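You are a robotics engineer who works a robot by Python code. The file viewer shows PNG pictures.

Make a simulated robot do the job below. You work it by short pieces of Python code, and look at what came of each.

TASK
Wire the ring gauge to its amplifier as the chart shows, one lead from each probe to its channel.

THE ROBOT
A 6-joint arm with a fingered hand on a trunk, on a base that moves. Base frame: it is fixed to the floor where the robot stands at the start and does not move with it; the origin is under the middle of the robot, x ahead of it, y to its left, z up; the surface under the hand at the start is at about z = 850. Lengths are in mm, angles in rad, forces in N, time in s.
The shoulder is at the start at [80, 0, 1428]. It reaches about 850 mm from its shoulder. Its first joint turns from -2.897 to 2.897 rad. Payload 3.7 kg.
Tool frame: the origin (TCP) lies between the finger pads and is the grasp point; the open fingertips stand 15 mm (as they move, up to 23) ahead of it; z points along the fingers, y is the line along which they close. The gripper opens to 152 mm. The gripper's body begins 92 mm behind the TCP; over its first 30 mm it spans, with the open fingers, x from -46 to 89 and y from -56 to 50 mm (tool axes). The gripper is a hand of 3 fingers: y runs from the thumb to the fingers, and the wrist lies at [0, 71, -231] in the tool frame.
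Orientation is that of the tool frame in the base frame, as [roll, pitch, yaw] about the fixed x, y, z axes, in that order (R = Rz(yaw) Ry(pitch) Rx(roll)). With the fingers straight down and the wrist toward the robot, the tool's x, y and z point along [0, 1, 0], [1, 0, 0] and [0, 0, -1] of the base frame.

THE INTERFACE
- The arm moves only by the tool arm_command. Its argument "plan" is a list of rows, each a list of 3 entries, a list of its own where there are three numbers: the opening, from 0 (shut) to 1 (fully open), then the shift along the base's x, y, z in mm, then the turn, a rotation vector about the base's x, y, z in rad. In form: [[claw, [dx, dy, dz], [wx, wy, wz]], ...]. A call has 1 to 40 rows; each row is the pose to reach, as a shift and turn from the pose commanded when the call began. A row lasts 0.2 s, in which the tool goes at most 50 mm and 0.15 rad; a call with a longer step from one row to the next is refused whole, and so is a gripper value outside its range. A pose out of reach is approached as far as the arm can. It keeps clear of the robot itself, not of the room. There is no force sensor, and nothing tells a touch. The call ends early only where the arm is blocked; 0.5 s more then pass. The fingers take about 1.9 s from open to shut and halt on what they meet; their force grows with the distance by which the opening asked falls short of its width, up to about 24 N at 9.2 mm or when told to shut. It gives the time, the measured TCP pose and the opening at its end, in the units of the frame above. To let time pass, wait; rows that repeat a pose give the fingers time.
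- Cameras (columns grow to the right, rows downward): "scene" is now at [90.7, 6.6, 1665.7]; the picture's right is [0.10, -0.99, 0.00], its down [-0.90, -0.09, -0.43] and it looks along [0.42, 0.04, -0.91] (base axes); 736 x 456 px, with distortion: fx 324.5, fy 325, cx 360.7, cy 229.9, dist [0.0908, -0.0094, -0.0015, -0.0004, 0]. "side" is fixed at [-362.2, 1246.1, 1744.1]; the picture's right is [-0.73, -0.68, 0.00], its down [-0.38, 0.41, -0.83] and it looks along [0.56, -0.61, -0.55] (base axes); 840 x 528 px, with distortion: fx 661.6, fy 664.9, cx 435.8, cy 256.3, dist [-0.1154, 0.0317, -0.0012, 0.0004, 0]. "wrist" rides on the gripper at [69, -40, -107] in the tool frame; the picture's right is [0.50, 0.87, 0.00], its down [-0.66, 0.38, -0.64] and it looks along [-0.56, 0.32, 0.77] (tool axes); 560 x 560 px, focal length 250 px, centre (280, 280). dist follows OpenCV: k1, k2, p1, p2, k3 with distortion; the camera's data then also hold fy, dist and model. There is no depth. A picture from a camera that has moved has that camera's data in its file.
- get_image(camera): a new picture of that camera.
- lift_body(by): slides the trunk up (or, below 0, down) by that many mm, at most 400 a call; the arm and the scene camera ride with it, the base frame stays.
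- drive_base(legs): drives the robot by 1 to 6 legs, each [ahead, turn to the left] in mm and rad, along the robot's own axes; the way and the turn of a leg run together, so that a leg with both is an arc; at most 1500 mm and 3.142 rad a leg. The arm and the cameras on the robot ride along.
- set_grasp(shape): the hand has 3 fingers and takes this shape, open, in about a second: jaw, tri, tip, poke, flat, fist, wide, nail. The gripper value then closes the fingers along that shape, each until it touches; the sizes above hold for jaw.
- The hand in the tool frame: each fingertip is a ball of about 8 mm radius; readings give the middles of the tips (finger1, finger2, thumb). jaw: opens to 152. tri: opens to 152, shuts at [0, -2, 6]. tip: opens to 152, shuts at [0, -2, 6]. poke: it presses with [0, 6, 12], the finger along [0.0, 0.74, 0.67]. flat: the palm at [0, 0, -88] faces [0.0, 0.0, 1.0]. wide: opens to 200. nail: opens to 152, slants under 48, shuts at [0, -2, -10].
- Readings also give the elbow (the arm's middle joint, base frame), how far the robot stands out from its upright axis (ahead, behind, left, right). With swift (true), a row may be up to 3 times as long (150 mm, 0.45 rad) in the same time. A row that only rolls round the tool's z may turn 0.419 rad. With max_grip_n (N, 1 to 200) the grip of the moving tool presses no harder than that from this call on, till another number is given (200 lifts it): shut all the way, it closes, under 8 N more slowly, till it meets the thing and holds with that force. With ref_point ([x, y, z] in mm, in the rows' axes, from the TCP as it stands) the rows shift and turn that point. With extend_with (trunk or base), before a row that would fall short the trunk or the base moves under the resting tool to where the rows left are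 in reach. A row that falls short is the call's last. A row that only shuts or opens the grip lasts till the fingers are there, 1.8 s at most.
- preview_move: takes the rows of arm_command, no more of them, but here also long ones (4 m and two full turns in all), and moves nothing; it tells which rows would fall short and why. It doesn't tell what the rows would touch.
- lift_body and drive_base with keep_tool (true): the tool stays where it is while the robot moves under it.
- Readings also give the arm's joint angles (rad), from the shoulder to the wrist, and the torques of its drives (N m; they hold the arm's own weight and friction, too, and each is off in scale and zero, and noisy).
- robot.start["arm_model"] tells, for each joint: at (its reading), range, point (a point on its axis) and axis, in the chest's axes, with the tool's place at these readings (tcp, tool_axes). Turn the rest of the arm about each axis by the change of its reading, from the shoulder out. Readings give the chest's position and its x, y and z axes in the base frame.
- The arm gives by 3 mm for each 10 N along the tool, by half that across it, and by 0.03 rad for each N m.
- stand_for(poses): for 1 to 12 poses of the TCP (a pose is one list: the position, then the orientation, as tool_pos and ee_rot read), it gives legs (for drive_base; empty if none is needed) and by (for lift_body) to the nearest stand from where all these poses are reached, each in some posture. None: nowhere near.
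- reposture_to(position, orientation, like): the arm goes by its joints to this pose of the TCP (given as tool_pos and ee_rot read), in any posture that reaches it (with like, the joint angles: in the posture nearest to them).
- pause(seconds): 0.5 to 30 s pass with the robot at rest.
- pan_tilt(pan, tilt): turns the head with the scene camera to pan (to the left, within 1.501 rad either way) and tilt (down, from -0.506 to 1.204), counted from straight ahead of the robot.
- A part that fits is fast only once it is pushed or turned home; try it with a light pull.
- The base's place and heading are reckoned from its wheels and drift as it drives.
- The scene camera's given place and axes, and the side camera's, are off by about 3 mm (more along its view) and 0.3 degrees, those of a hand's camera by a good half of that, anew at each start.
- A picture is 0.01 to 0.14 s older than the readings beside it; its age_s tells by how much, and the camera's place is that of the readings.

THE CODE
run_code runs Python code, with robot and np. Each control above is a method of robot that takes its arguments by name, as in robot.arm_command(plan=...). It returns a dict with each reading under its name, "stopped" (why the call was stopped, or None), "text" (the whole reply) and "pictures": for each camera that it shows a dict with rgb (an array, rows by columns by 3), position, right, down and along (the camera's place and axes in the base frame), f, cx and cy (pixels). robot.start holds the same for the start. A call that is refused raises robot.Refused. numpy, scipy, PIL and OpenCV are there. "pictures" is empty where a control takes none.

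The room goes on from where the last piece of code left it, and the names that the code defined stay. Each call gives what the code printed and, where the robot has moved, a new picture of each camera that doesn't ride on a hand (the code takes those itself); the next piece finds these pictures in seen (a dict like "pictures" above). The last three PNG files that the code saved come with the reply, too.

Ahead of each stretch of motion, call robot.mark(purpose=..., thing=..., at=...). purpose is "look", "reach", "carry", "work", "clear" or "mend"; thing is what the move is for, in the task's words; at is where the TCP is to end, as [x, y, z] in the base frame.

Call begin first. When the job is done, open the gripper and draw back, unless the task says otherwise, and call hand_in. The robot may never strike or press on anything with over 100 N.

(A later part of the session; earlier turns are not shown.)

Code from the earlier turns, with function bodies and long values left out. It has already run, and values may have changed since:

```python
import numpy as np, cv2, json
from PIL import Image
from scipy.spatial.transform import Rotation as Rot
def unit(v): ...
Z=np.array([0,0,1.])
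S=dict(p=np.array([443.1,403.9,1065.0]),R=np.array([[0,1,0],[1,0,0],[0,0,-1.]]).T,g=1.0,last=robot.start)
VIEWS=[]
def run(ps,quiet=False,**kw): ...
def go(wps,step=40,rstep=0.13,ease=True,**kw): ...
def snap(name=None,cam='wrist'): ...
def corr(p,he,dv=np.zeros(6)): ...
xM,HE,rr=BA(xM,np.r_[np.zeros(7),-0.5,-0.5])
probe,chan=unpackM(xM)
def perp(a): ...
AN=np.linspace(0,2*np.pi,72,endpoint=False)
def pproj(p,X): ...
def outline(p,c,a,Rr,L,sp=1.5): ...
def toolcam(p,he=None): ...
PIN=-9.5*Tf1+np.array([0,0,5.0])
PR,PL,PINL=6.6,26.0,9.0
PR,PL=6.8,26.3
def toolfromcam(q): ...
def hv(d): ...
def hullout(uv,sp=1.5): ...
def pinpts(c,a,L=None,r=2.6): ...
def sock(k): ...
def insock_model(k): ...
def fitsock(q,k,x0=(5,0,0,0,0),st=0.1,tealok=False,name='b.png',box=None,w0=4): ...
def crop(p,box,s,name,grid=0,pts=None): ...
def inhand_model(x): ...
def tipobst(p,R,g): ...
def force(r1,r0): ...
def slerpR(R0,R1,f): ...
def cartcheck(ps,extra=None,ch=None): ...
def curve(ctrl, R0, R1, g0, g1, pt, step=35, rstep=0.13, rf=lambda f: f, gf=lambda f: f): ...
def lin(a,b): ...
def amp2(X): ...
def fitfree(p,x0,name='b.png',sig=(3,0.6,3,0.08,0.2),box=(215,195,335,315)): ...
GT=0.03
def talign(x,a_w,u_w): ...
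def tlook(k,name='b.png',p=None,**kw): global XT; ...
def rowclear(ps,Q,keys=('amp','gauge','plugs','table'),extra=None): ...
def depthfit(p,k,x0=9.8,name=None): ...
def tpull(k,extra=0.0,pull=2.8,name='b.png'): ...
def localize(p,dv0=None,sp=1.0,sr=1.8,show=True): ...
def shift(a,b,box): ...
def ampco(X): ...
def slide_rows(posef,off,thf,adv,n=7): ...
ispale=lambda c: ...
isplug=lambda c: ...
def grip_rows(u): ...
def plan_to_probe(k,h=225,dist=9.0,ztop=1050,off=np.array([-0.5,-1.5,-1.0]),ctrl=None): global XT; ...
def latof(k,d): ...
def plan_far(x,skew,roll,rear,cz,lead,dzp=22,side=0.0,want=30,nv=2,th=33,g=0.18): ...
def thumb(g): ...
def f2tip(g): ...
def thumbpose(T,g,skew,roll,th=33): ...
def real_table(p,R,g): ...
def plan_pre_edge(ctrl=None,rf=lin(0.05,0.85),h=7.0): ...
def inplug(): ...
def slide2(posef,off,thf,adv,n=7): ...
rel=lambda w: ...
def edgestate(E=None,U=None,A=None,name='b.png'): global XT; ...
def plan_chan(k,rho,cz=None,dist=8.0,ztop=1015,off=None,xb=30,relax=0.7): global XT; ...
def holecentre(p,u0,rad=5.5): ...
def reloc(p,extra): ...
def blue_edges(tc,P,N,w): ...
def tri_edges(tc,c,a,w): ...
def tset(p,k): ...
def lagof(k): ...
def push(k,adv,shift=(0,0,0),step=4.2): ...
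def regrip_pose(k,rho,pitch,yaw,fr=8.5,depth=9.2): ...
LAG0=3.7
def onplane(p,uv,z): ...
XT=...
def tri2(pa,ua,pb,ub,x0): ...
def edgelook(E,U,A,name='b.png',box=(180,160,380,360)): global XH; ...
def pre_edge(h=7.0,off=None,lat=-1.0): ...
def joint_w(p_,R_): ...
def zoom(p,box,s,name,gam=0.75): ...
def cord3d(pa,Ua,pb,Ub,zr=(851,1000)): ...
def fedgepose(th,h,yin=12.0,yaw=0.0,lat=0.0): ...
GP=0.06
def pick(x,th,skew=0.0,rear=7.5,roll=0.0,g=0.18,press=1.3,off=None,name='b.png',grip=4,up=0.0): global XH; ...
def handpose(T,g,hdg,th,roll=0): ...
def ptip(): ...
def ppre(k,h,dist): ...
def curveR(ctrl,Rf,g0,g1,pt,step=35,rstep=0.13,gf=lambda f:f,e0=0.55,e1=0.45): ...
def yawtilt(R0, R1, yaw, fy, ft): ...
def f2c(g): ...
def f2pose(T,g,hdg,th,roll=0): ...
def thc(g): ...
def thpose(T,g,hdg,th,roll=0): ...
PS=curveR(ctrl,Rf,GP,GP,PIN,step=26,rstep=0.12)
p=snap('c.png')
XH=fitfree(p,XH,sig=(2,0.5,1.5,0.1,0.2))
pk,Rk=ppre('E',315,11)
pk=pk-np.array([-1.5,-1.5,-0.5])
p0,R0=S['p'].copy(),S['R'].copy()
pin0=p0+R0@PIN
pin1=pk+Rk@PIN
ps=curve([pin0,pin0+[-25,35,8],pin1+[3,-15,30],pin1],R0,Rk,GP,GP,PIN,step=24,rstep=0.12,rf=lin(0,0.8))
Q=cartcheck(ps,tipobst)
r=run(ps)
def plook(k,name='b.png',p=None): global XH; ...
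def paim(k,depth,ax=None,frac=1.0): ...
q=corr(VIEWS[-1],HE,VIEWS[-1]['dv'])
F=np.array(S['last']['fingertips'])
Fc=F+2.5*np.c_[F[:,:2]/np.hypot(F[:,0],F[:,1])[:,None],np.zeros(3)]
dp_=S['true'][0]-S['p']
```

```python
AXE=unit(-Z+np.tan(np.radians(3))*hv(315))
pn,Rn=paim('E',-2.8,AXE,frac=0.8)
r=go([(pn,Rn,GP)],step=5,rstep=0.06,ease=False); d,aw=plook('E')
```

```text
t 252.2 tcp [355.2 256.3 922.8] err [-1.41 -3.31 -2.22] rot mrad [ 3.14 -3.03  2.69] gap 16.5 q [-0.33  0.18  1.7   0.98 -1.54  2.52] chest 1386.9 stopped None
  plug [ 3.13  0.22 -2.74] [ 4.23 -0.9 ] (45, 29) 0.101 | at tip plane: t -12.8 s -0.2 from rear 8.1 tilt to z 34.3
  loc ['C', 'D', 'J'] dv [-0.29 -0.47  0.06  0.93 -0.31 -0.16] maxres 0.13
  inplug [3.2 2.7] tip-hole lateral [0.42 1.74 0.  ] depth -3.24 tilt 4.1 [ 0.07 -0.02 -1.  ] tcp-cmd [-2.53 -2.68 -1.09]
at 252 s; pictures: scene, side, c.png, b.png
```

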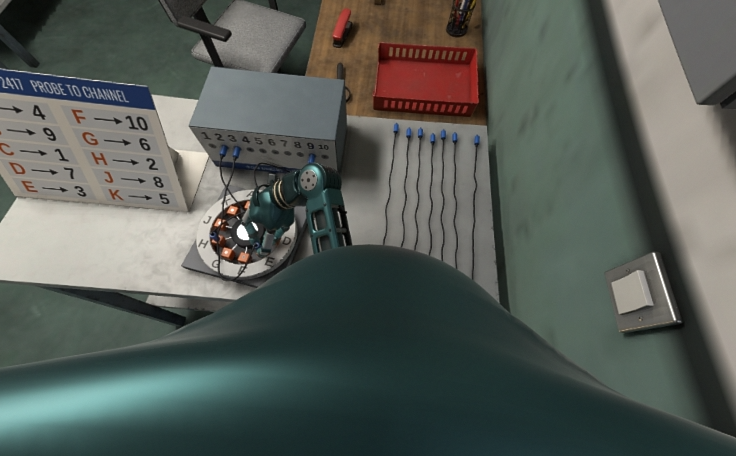

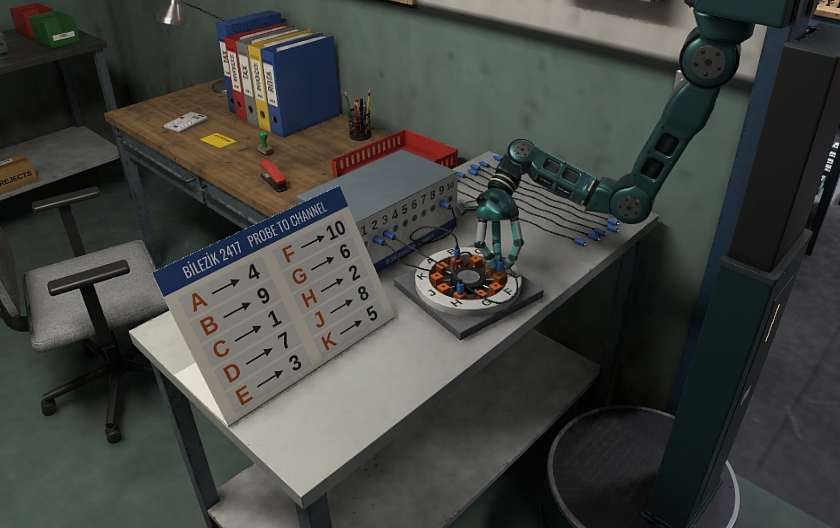

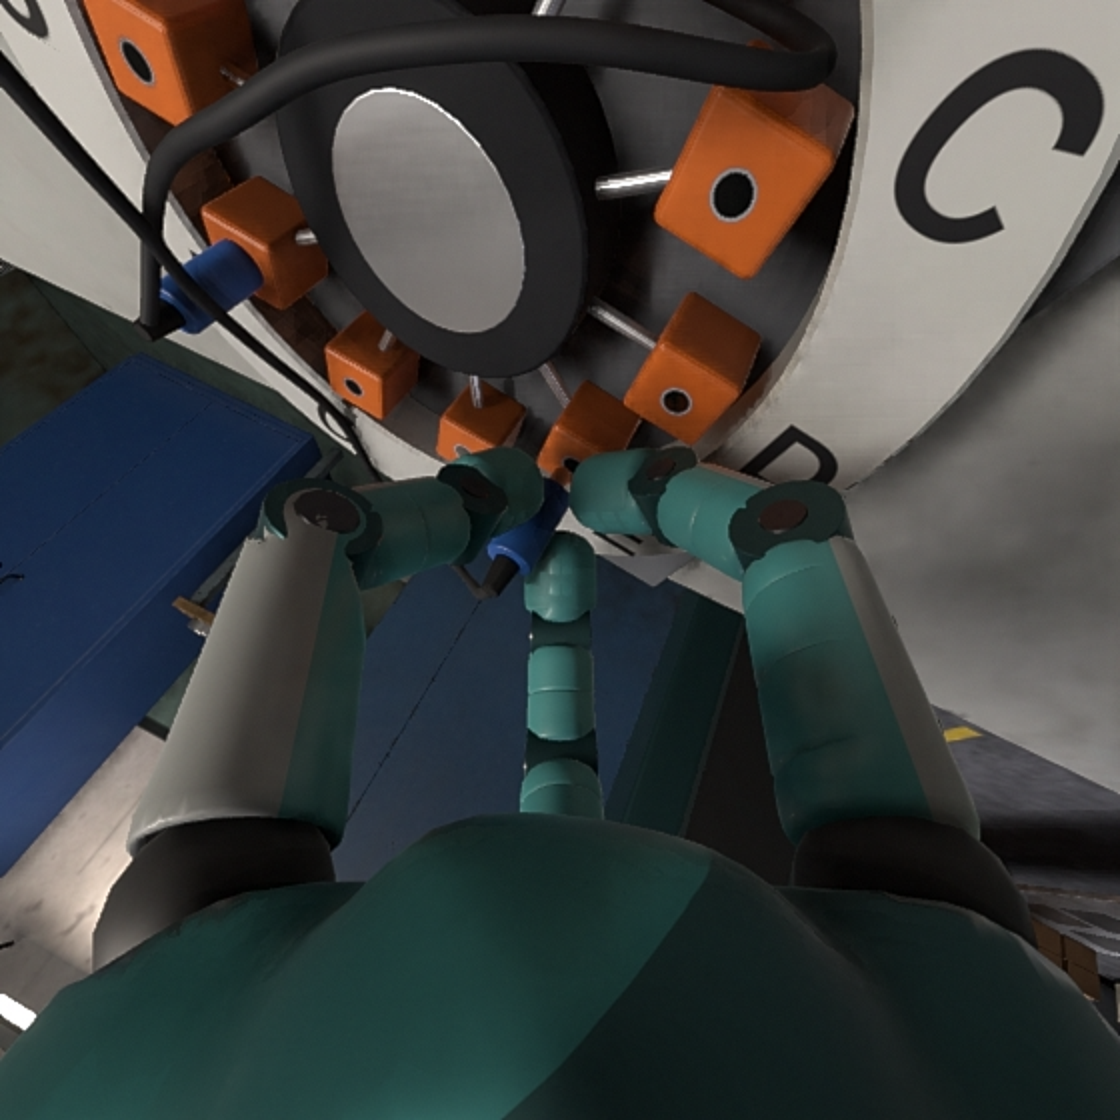

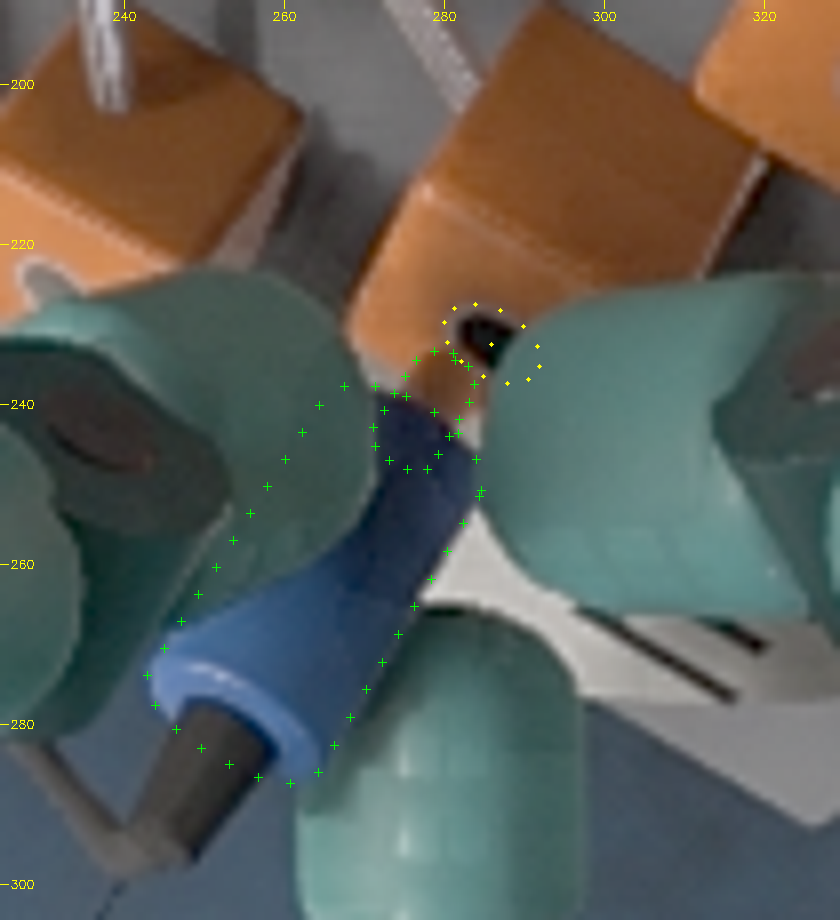

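```python
rfree=S['last']
pa,Ra=paim('E',-1.2,AXE,frac=0.0); pb,Rb=paim('E',2.0,AXE,frac=0.0); pc,Rc=paim('E',5.0,AXE,frac=0.0)
robot.mark(purpose='work',thing='start plug in probe E',at=pc.tolist())
r=run([(pa,Ra,GP),(pb,Rb,GP),(pc,Rc,GP)]); print(force(r,rfree),r['fingertips']); d,aw=plook('E')
```

```text
t 253.3 tcp [353.5 254.3 915.9] err [-2.88 -3.39 -0.9 ] rot mrad [6.   1.43 0.76] gap 16.5 q [-0.32  0.18  1.67  0.99 -1.53  2.5 ] chest 1387.0 stopped None
[-0.18  1.22 -3.33] [[8.9, 4.9, 3.2], [-11.8, 7.2, 5.0], [-0.1, -13.9, 4.8]]
  plug [ 2.    0.11 -2.96] [ 5.63 -3.78] (43, 29) 0.127 | at tip plane: t -12.8 s -0.3 from rear 9.2 tilt to z 31.7
  loc ['C', 'D'] dv [ 0.14 -0.92 -0.22 -0.27 -0.09  0.13] maxres 0.01
  inplug [2.2 2.8] tip-hole lateral [-0.61  0.46  0.  ] depth 3.04 tilt 3.2 [ 0.04  0.03 -1.  ] tcp-cmd [-2.53 -3.46 -0.31]
at 253 s; pictures: scene, side, c.png, b.png
```

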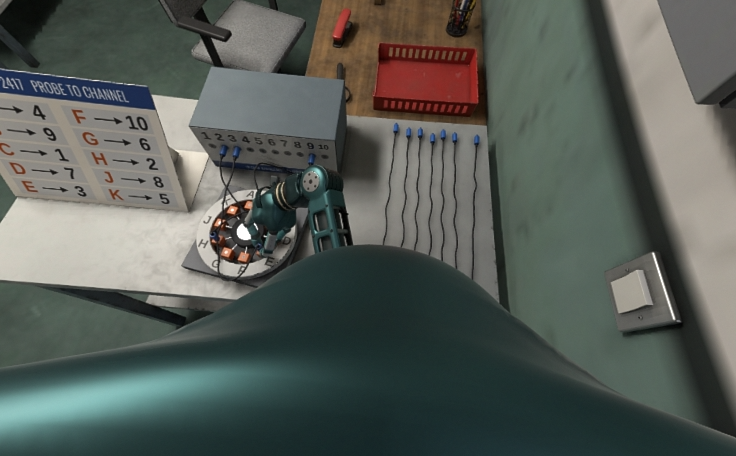

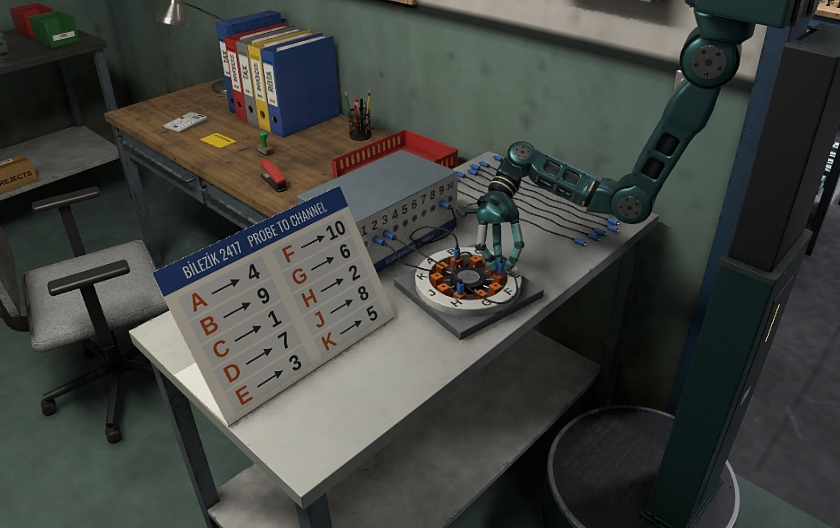

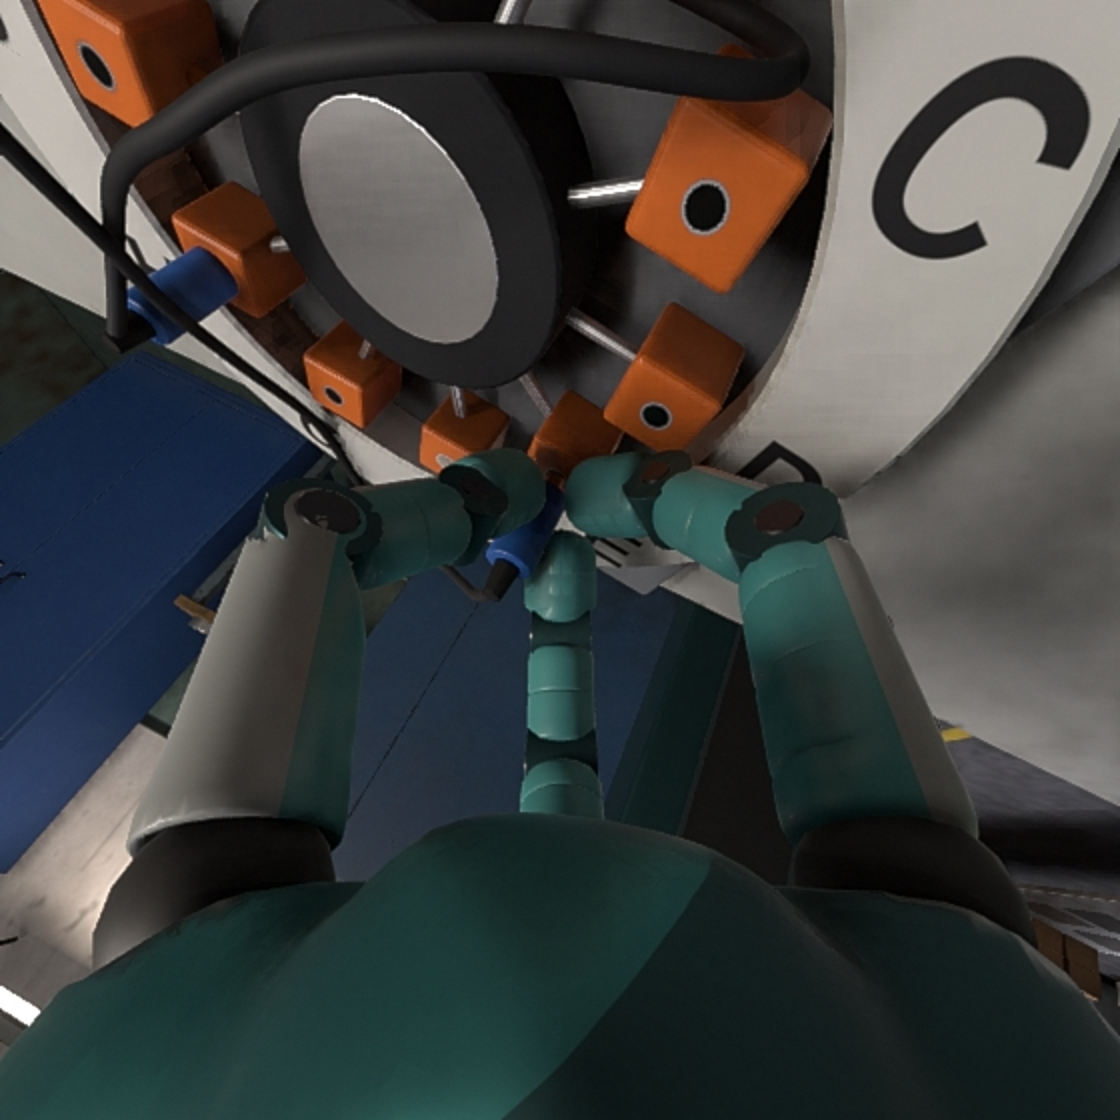

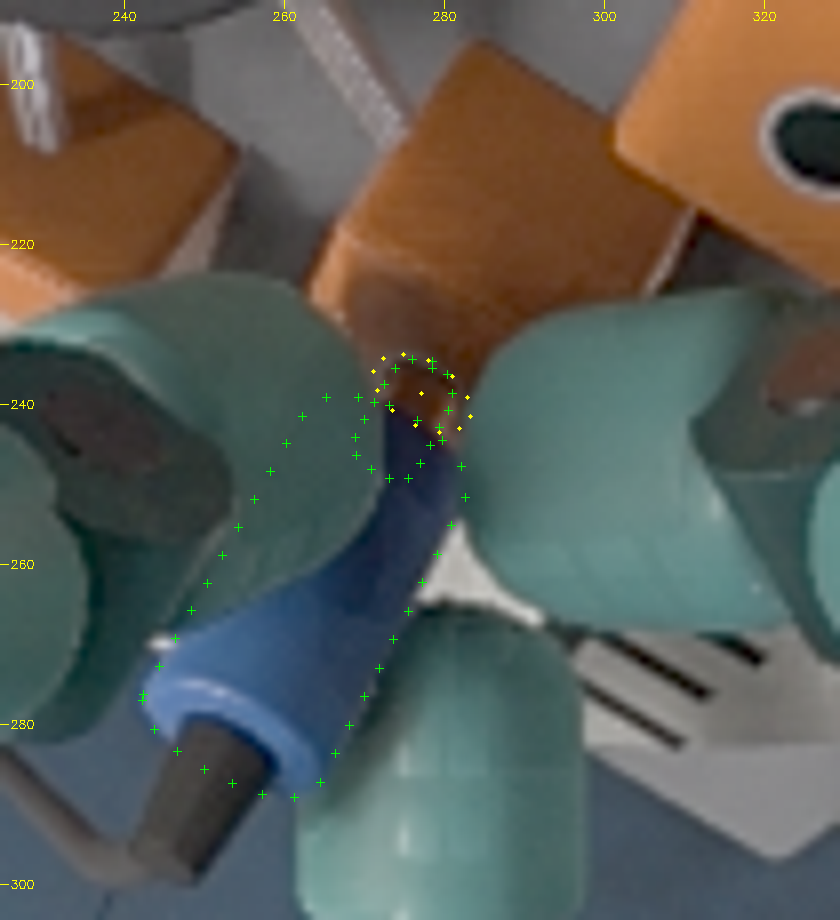

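```python
r=go([(S['p']+[0.2,0.2,-3.5],S['R'],GP)],step=2,ease=False); print(force(r,rfree),r['fingertips']); d,aw=plook('E')
```

```text
t 254.2 tcp [355.3 254.5 914.3] err [-1.28 -3.39  1.  ] rot mrad [6.86 1.23 1.29] gap 15.7 q [-0.31  0.18  1.66  0.99 -1.53  2.49] chest 1387.0 stopped None
[-0.27  2.01 -5.66] [[4.4, 1.9, 0.7], [-12.1, 7.1, 4.2], [-0.5, -12.9, 5.4]]
  plug [ 1.81  0.21 -2.3 ] [ 7.39 -2.32] (25, 29) 0.105 | at tip plane: t -12.1 s -0.2 from rear 9.8 tilt to z 33.4
  loc ['C', 'D'] dv [-0.26  0.87  0.07  0.27 -0.05  0.38] maxres 0.07
  inplug [1.9 2.2] tip-hole lateral [1.11 0.02 0.  ] depth 4.66 tilt 5.3 [ 0.08  0.04 -1.  ] tcp-cmd [-2.42 -3.84  1.25]
at 254 s; pictures: scene, side, c.png, b.png
```

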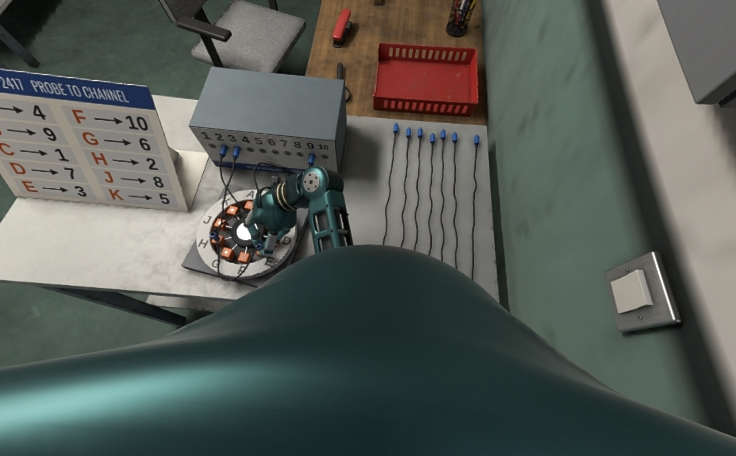

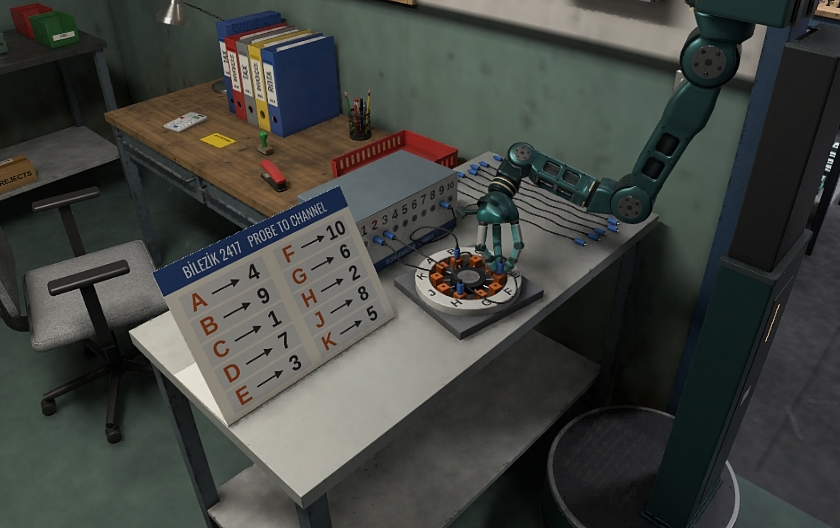

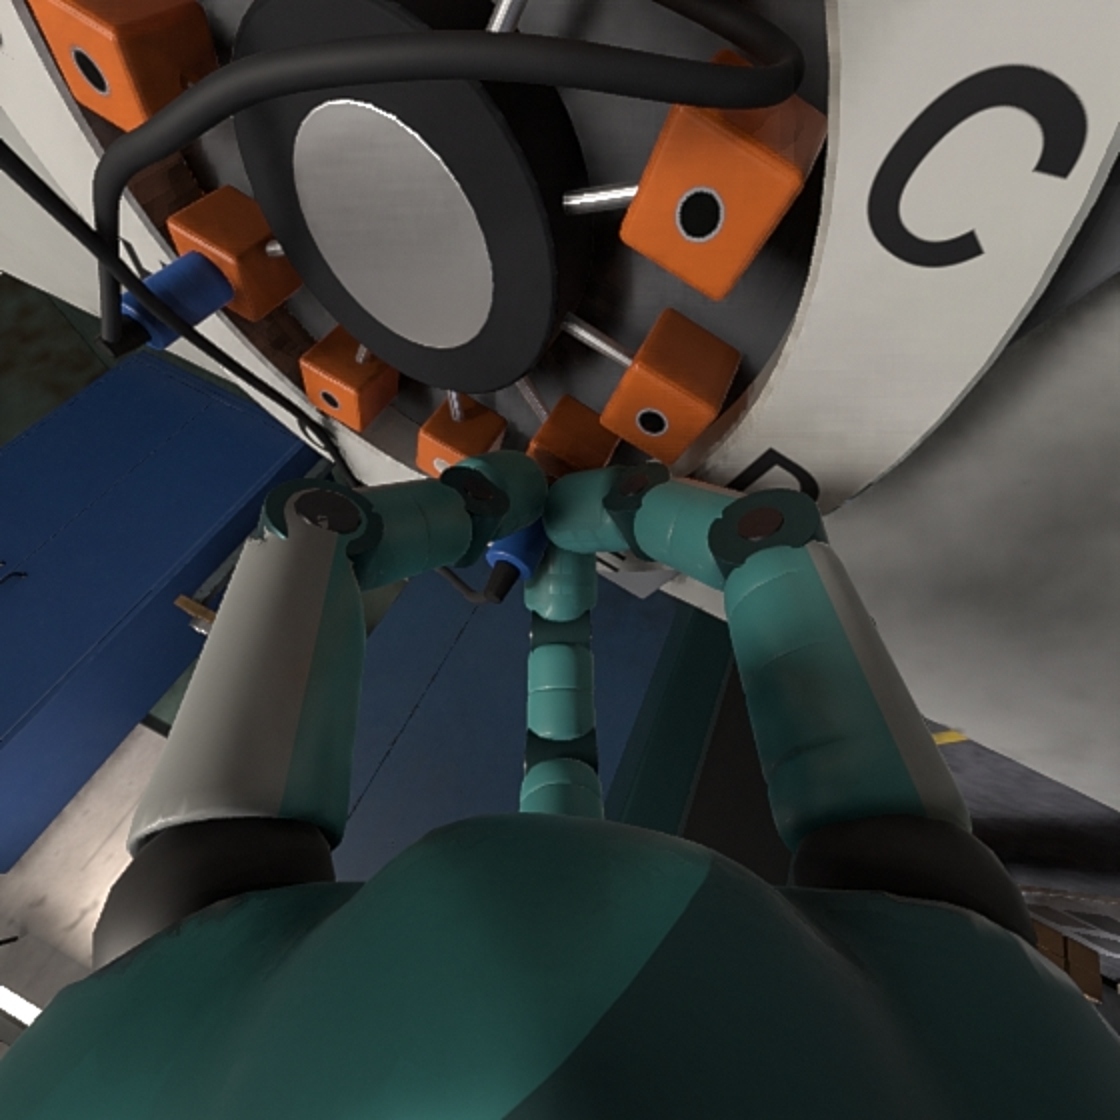

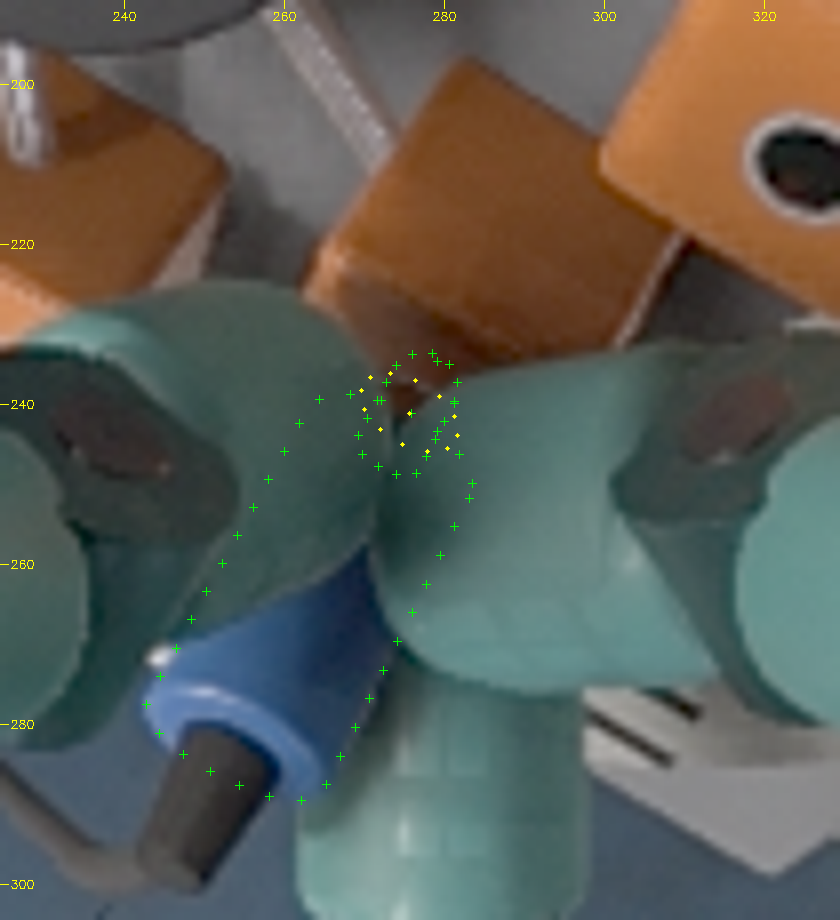

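```python
def standup(k,h,depth,g=0.2,fr=8.0,lean=(0,0),n=5,rise=1.0):
    c,ax=sock(k); tp,tR=S['true']; p0,R0=S['p'].copy(),S['R'].copy(); of=tp-p0; of[2]=min(of[2],-0.8)
    cc,a=inhand_model(XH)[:2]; pt0=cc-a*((cc[2]-5)/a[2]); w0=tp+tR@pt0
    R1=talign(np.array([0,0,8,0,0.]),-Z,hv(h)); pt1=np.array([0,0,5.0]); w1=c+Z*(PINL+PL-depth-fr)+np.r_[lean,0]
    ps=[(p0+Z*rise,R0,0.12),(w0-of-R0@pt0+Z*0.5,R0,g)]
    for f in np.linspace(0,1,n+1)[1:]:
        R=slerpR(R0,R1,f); ps.append((w0+(w1-w0)*f-R@(pt0+(pt1-pt0)*min(1,f*1.3))-of,R,g))
    return ps
ps=standup('E',325,4.5,lean=2*hv(150)[:2],n=5)
Q=cartcheck(ps); rowclear(ps,Q,('gauge','plugs'))
robot.mark(purpose='reach',thing='plug standing in probe E',at=ps[-1][0].tolist())
r=run(ps); print(r['fingertips'])
p=snap('c.png'); q=localize(p); xs=fitsock(q,'E',x0=(4.5,0,0,0,0),st=0.3,w0=6)
```

```text
rows 7 min clearance {'table': (38, 1), 'gauge': (-7, 1), 'plugs': (51, 0)}
  path (356, 257, 914) (354, 260, 918) (349, 266, 922) (346, 269, 924)
  q range [-0.65  0.14  1.66  0.5  -1.58  2.45] [-0.33  0.19  1.95  0.98 -1.53  2.51]
   gauge [-5, -7, -2, 2, 6, 10, 13]
   plugs [50, 52, 58, 61, 58, 54, 52]
t 256.1 tcp [344.2 266.3 923.4] err [-2.55 -2.8  -0.97] rot mrad [ 0.59 -0.05  1.27] gap 30.1 q [-0.65  0.13  1.96  0.5  -1.58  2.44] chest 1386.9 stopped None
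[[19.6, 11.0, 5.3], [-20.3, 11.5, 5.8], [0.4, -23.0, 5.5]]
  loc ['C', 'D', 'G'] dv [ 0.02 -0.07  0.03 -0.07 -0.01  0.04] maxres 0.01
  in socket E depth 4.08 tilt deg [ 4.59 -0.66] off [-0.14  0.31] {'n': (90, 31), 'mad': 0.154, 'sd': array([0.38, 0.01, 0.  , 0.18, 0.1 ])}
at 256 s; pictures: scene, side, c.png, b.png
```

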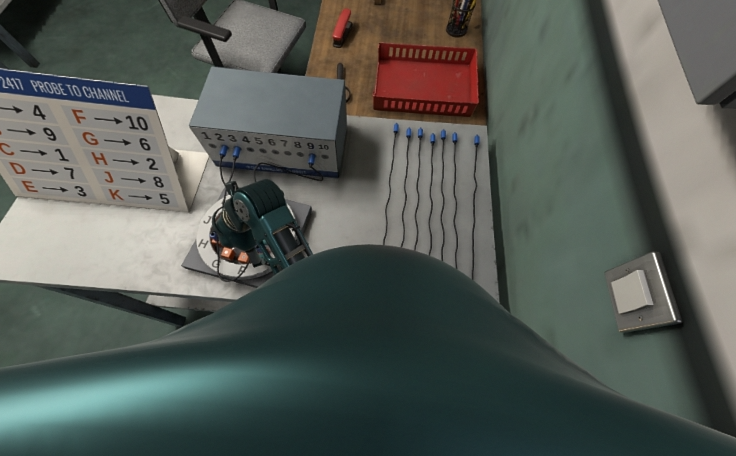

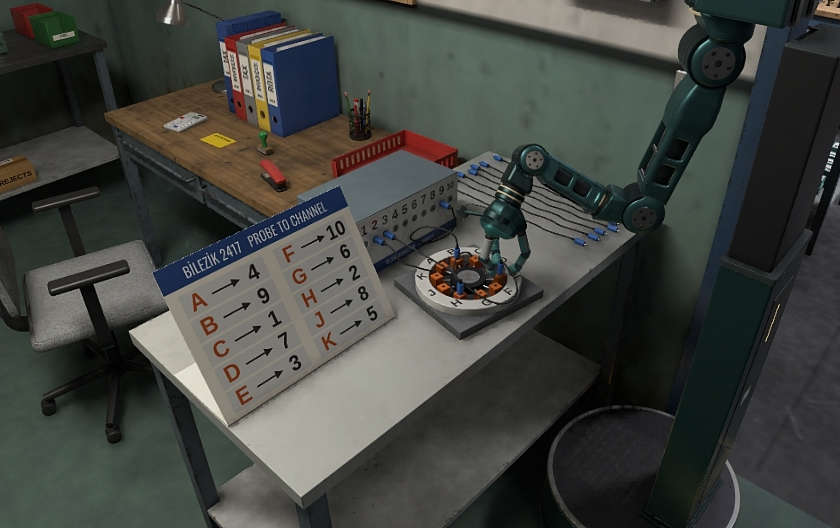

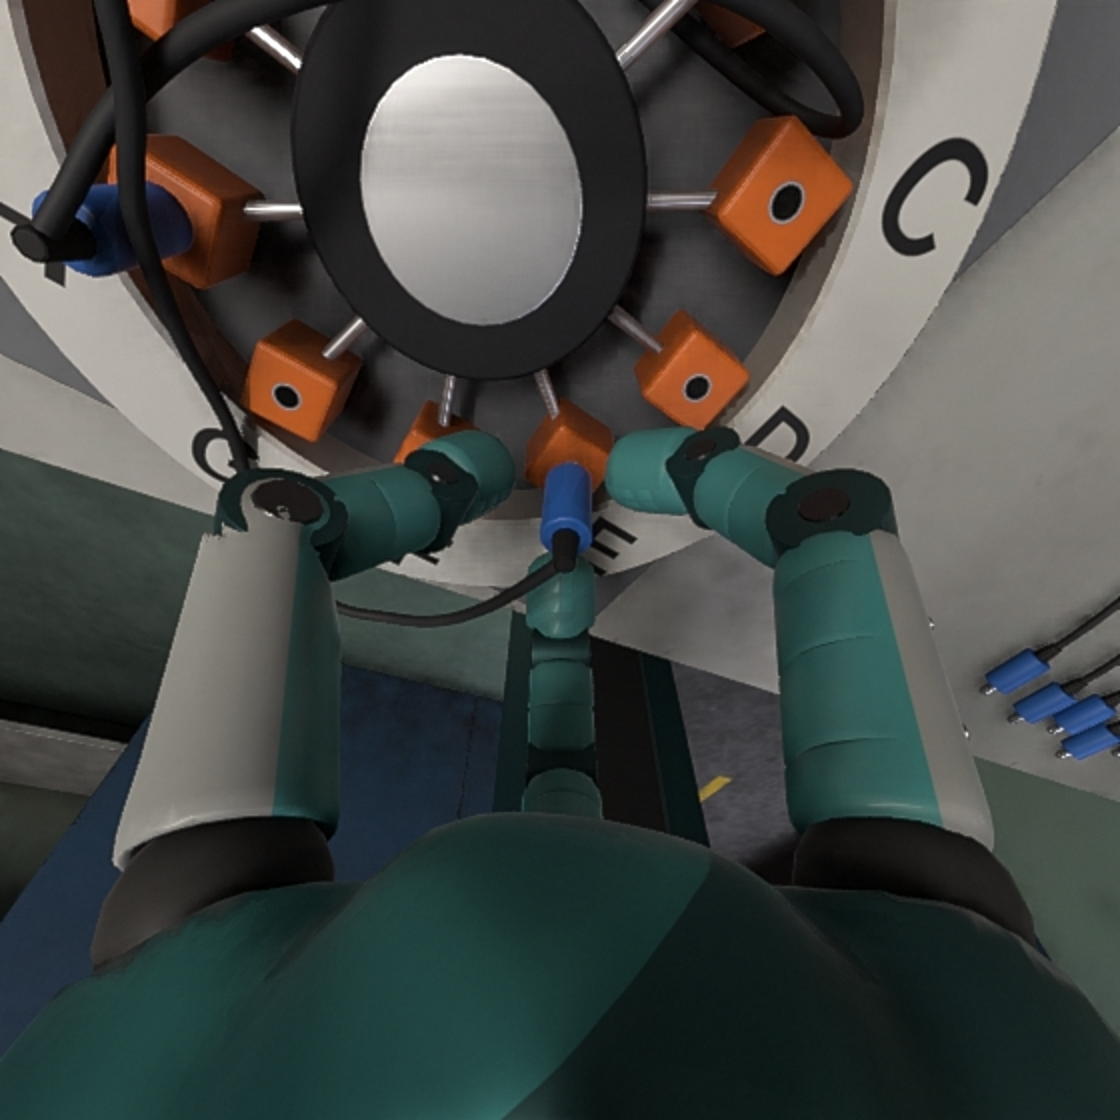

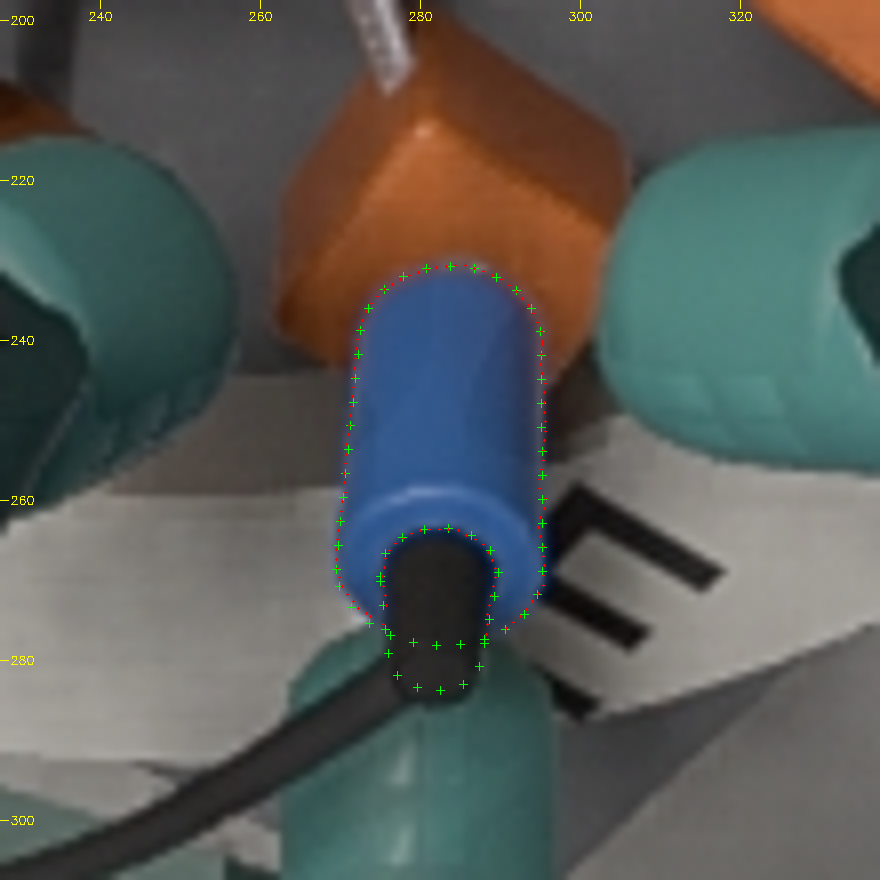

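```python
def closepush(k,q,xs,fr=8.0,adv=9.0,name='b.png'):
    global XT,rfree,LAG0
    c,ax=sock(k); tp,tR=toolfromcam(q); of=tp-S['p']; rfree=S['last']; LAG0=lagof(k)
    cc,a=insock_model(k)(xs); w=cc-a*(PL/2-fr); wa=c+ax*((w-c)@ax)
    p1=0.35*w+0.65*wa-tR@np.array([0,0,5.0])-of; p2=wa-tR@np.array([0,0,5.0])-of; R=S['R']
    robot.mark(purpose='work',thing='push plug into '+('probe ' if isinstance(k,str) else 'channel ')+str(k),at=(p2+ax*(10-xs[0])).tolist())
    n=int(np.ceil(adv/3.5)); ps=[(p1,R,0.12),(p1,R,GT),(p2,R,GT)]+[(p2+ax*adv*(i+1)/n,R,GT) for i in range(n)]
    r=run(ps,max_grip_n=18); print('  force',force(r,rfree),'lag %.1f'%(lagof(k)-LAG0),r['fingertips'])
    at=tR.T@ax; XT=np.array([0,0,fr,at[0]/at[2],at[1]/at[2]]); d,aw=tlook(k,multi=True,name=name); return depthfit(VIEWS[-1],k,x0=float(np.clip(d@ax,3,10)))
closepush('E',q,xs,adv=9.5)
```

```text
t 258.0 tcp [347.7 264.9 919.2] err [-2.12 -2.16  3.9 ] rot mrad [ 5.4  -2.48  1.27] gap 12.2 q [-0.64  0.13  1.93  0.5  -1.55  2.42] chest 1388.2 stopped None
  force [  1.66   2.25 -10.  ] lag 4.9 [[10.7, 6.6, 4.2], [-12.1, 6.9, 4.3], [-0.3, -10.6, 5.0]]
  loc ['C', 'D', 'G'] dv [-0.46  0.82  0.71  0.54  0.45  0.56] maxres 0.05
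  tripod centre [-0.92  0.63] (tips [-0.79  1.77] ) from rear 10.3 tilt to f1 1.5 side -2.0 tip [-0.8   1.71 30.  ] [48, 15, 16] mad 0.16 score 68 rim res 0.18
  tip-hole lateral [-0.36 -0.75  0.  ] depth 6.78 tilt 2.2 deg [ 0.   -0.04 -1.  ] | tcp-cmd [-3.24 -2.07  3.69]
  socket E depth 5.89 tilt [-0.32 -1.69] off [-0.02  0.04] [45, 16, 17] mad 0.13
at 258 s; pictures: scene, side, b.png
```

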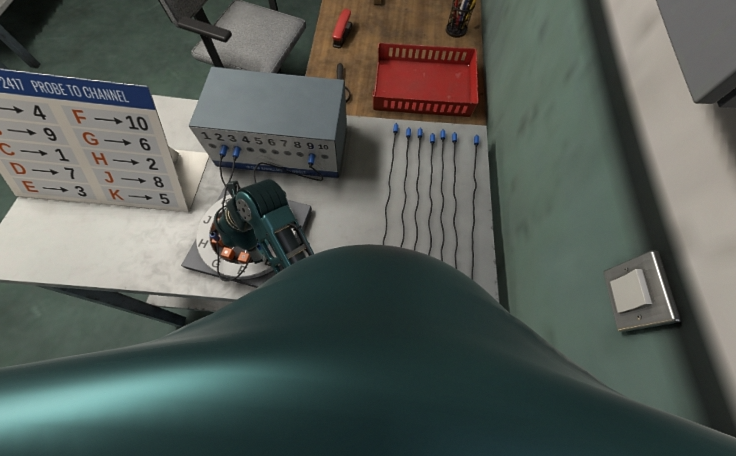

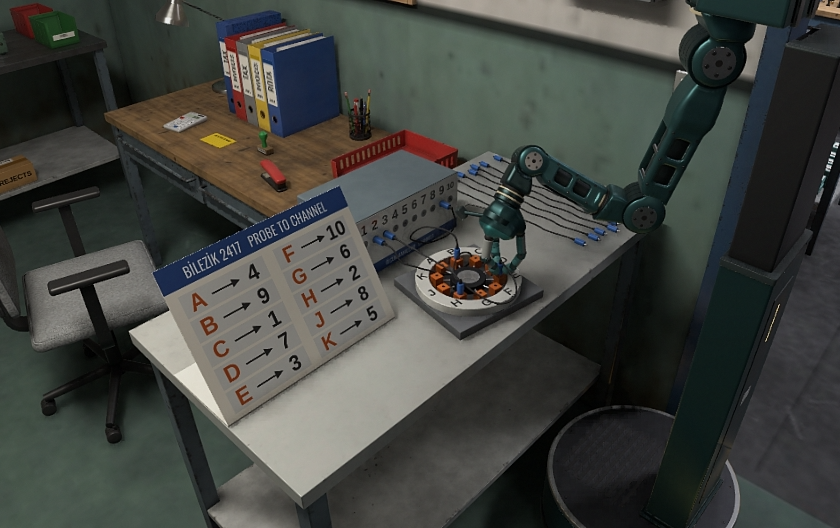

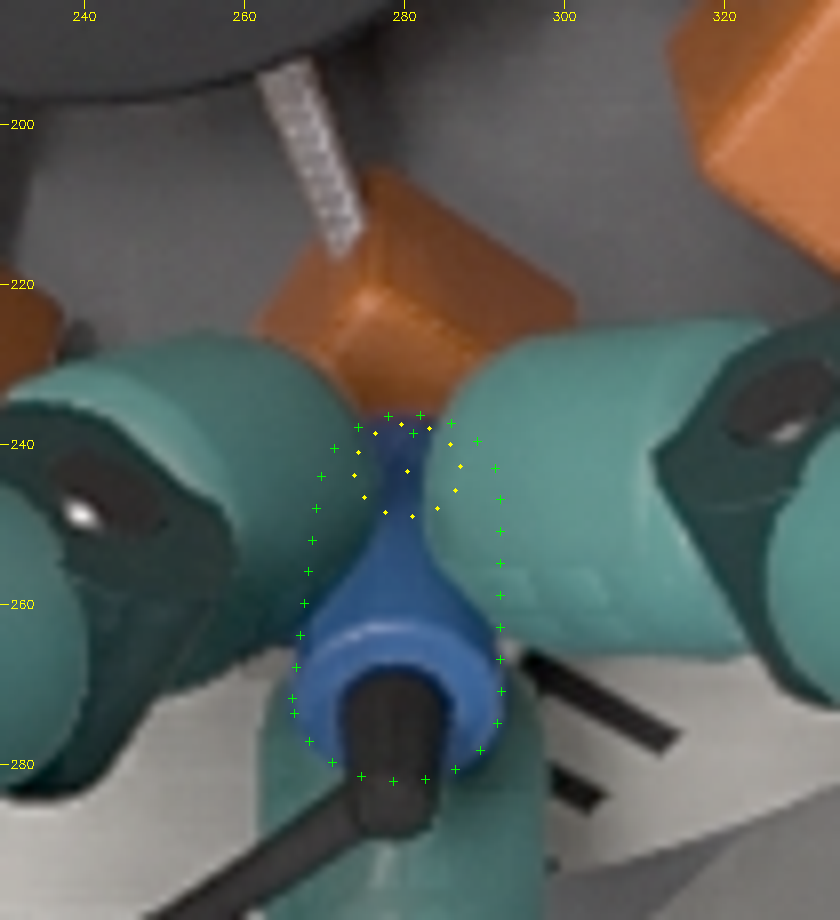

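```python
d,aw=push('E',6.0,shift=(0.3,0.0,0)); print(S['last']['fingertips'])
```

```text
t 258.7 tcp [348.6 265.3 913.5] err [-1.52 -1.76  4.2 ] rot mrad [ 6.22 -4.55  2.28] gap 12.4 q [-0.64  0.13  1.92  0.51 -1.54  2.41] chest 1388.7 stopped None
  force [  3.31   2.88 -16.54] lag 4.2
  loc ['C', 'D', 'G'] dv [-1.59  0.53  0.32  0.47  0.92  0.3 ] maxres 0.03
  tripod centre [-0.94  0.66] (tips [-0.79  1.77] ) from rear 11.1 tilt to f1 -0.1 side -1.9 tip [-1.37  1.32 29.19] [46, 24, 18] mad 0.16 score 76 rim res 0.23
  tip-hole lateral [-0.44 -0.53  0.  ] depth 10.01 tilt 1.5 deg [-0.02 -0.02 -1.  ] | tcp-cmd [-3.09 -2.29  5.66]
  socket E depth 9.42 tilt [-1.28 -0.75] off [0.   0.02] [44, 20, 17] mad 0.11
[[10.7, 6.6, 4.2], [-12.1, 6.9, 4.3], [-0.3, -10.6, 5.0]]
at 259 s; pictures: scene, side, b.png
```

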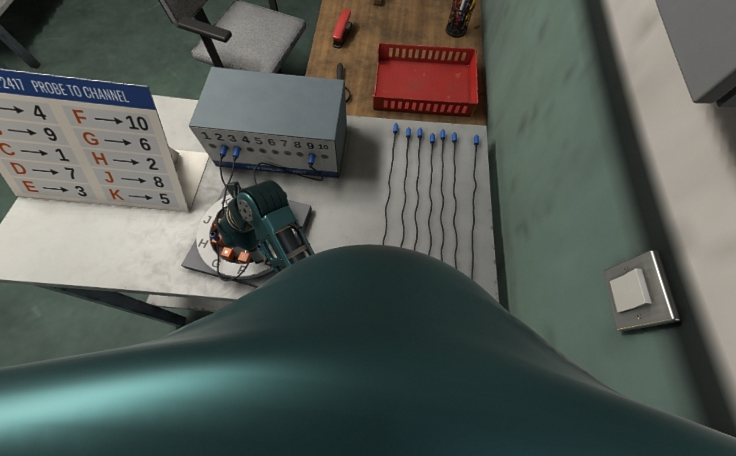

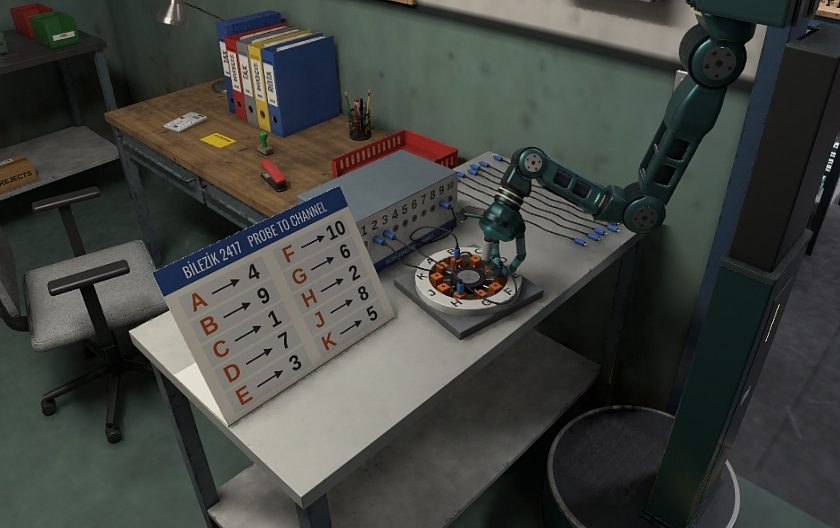

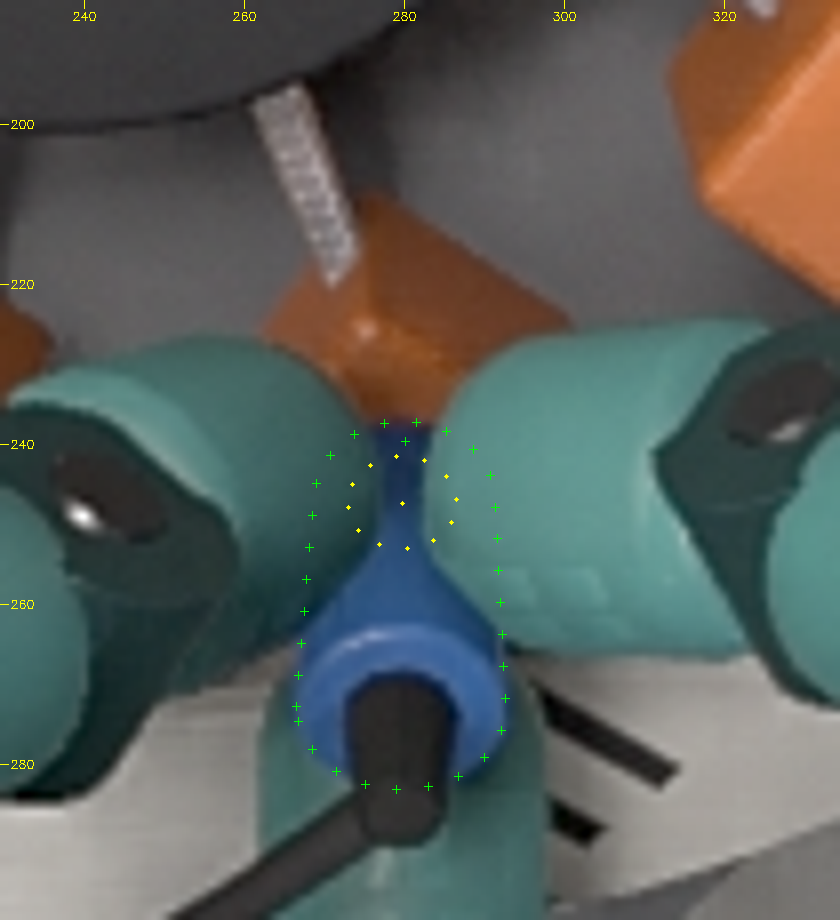

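```python
LAG0=0.0; print(lagof('E'))
LAG0=-0.3
tpull('E',extra=1.5,pull=2.5)
```

```text
4.1991913745151805
t 259.6 tcp [347.1 264.4 914.5] err [-3.02 -2.66 -2.6 ] rot mrad [-1.33  3.13  0.27] gap 12.5 q [-0.64  0.13  1.93  0.5  -1.55  2.42] chest 1387.6 stopped None
  force [ 0.53  0.65 -0.1 ] lag -2.3
  loc ['C', 'D', 'G'] dv [ 0.41  0.17 -0.52  0.45 -0.06  0.91] maxres 0.07
  socket E depth 9.37 tilt [-1.36 -0.84] off [0.01 0.01] [45, 20, 21] mad 0.13
at 260 s; pictures: scene, side, b.png
```

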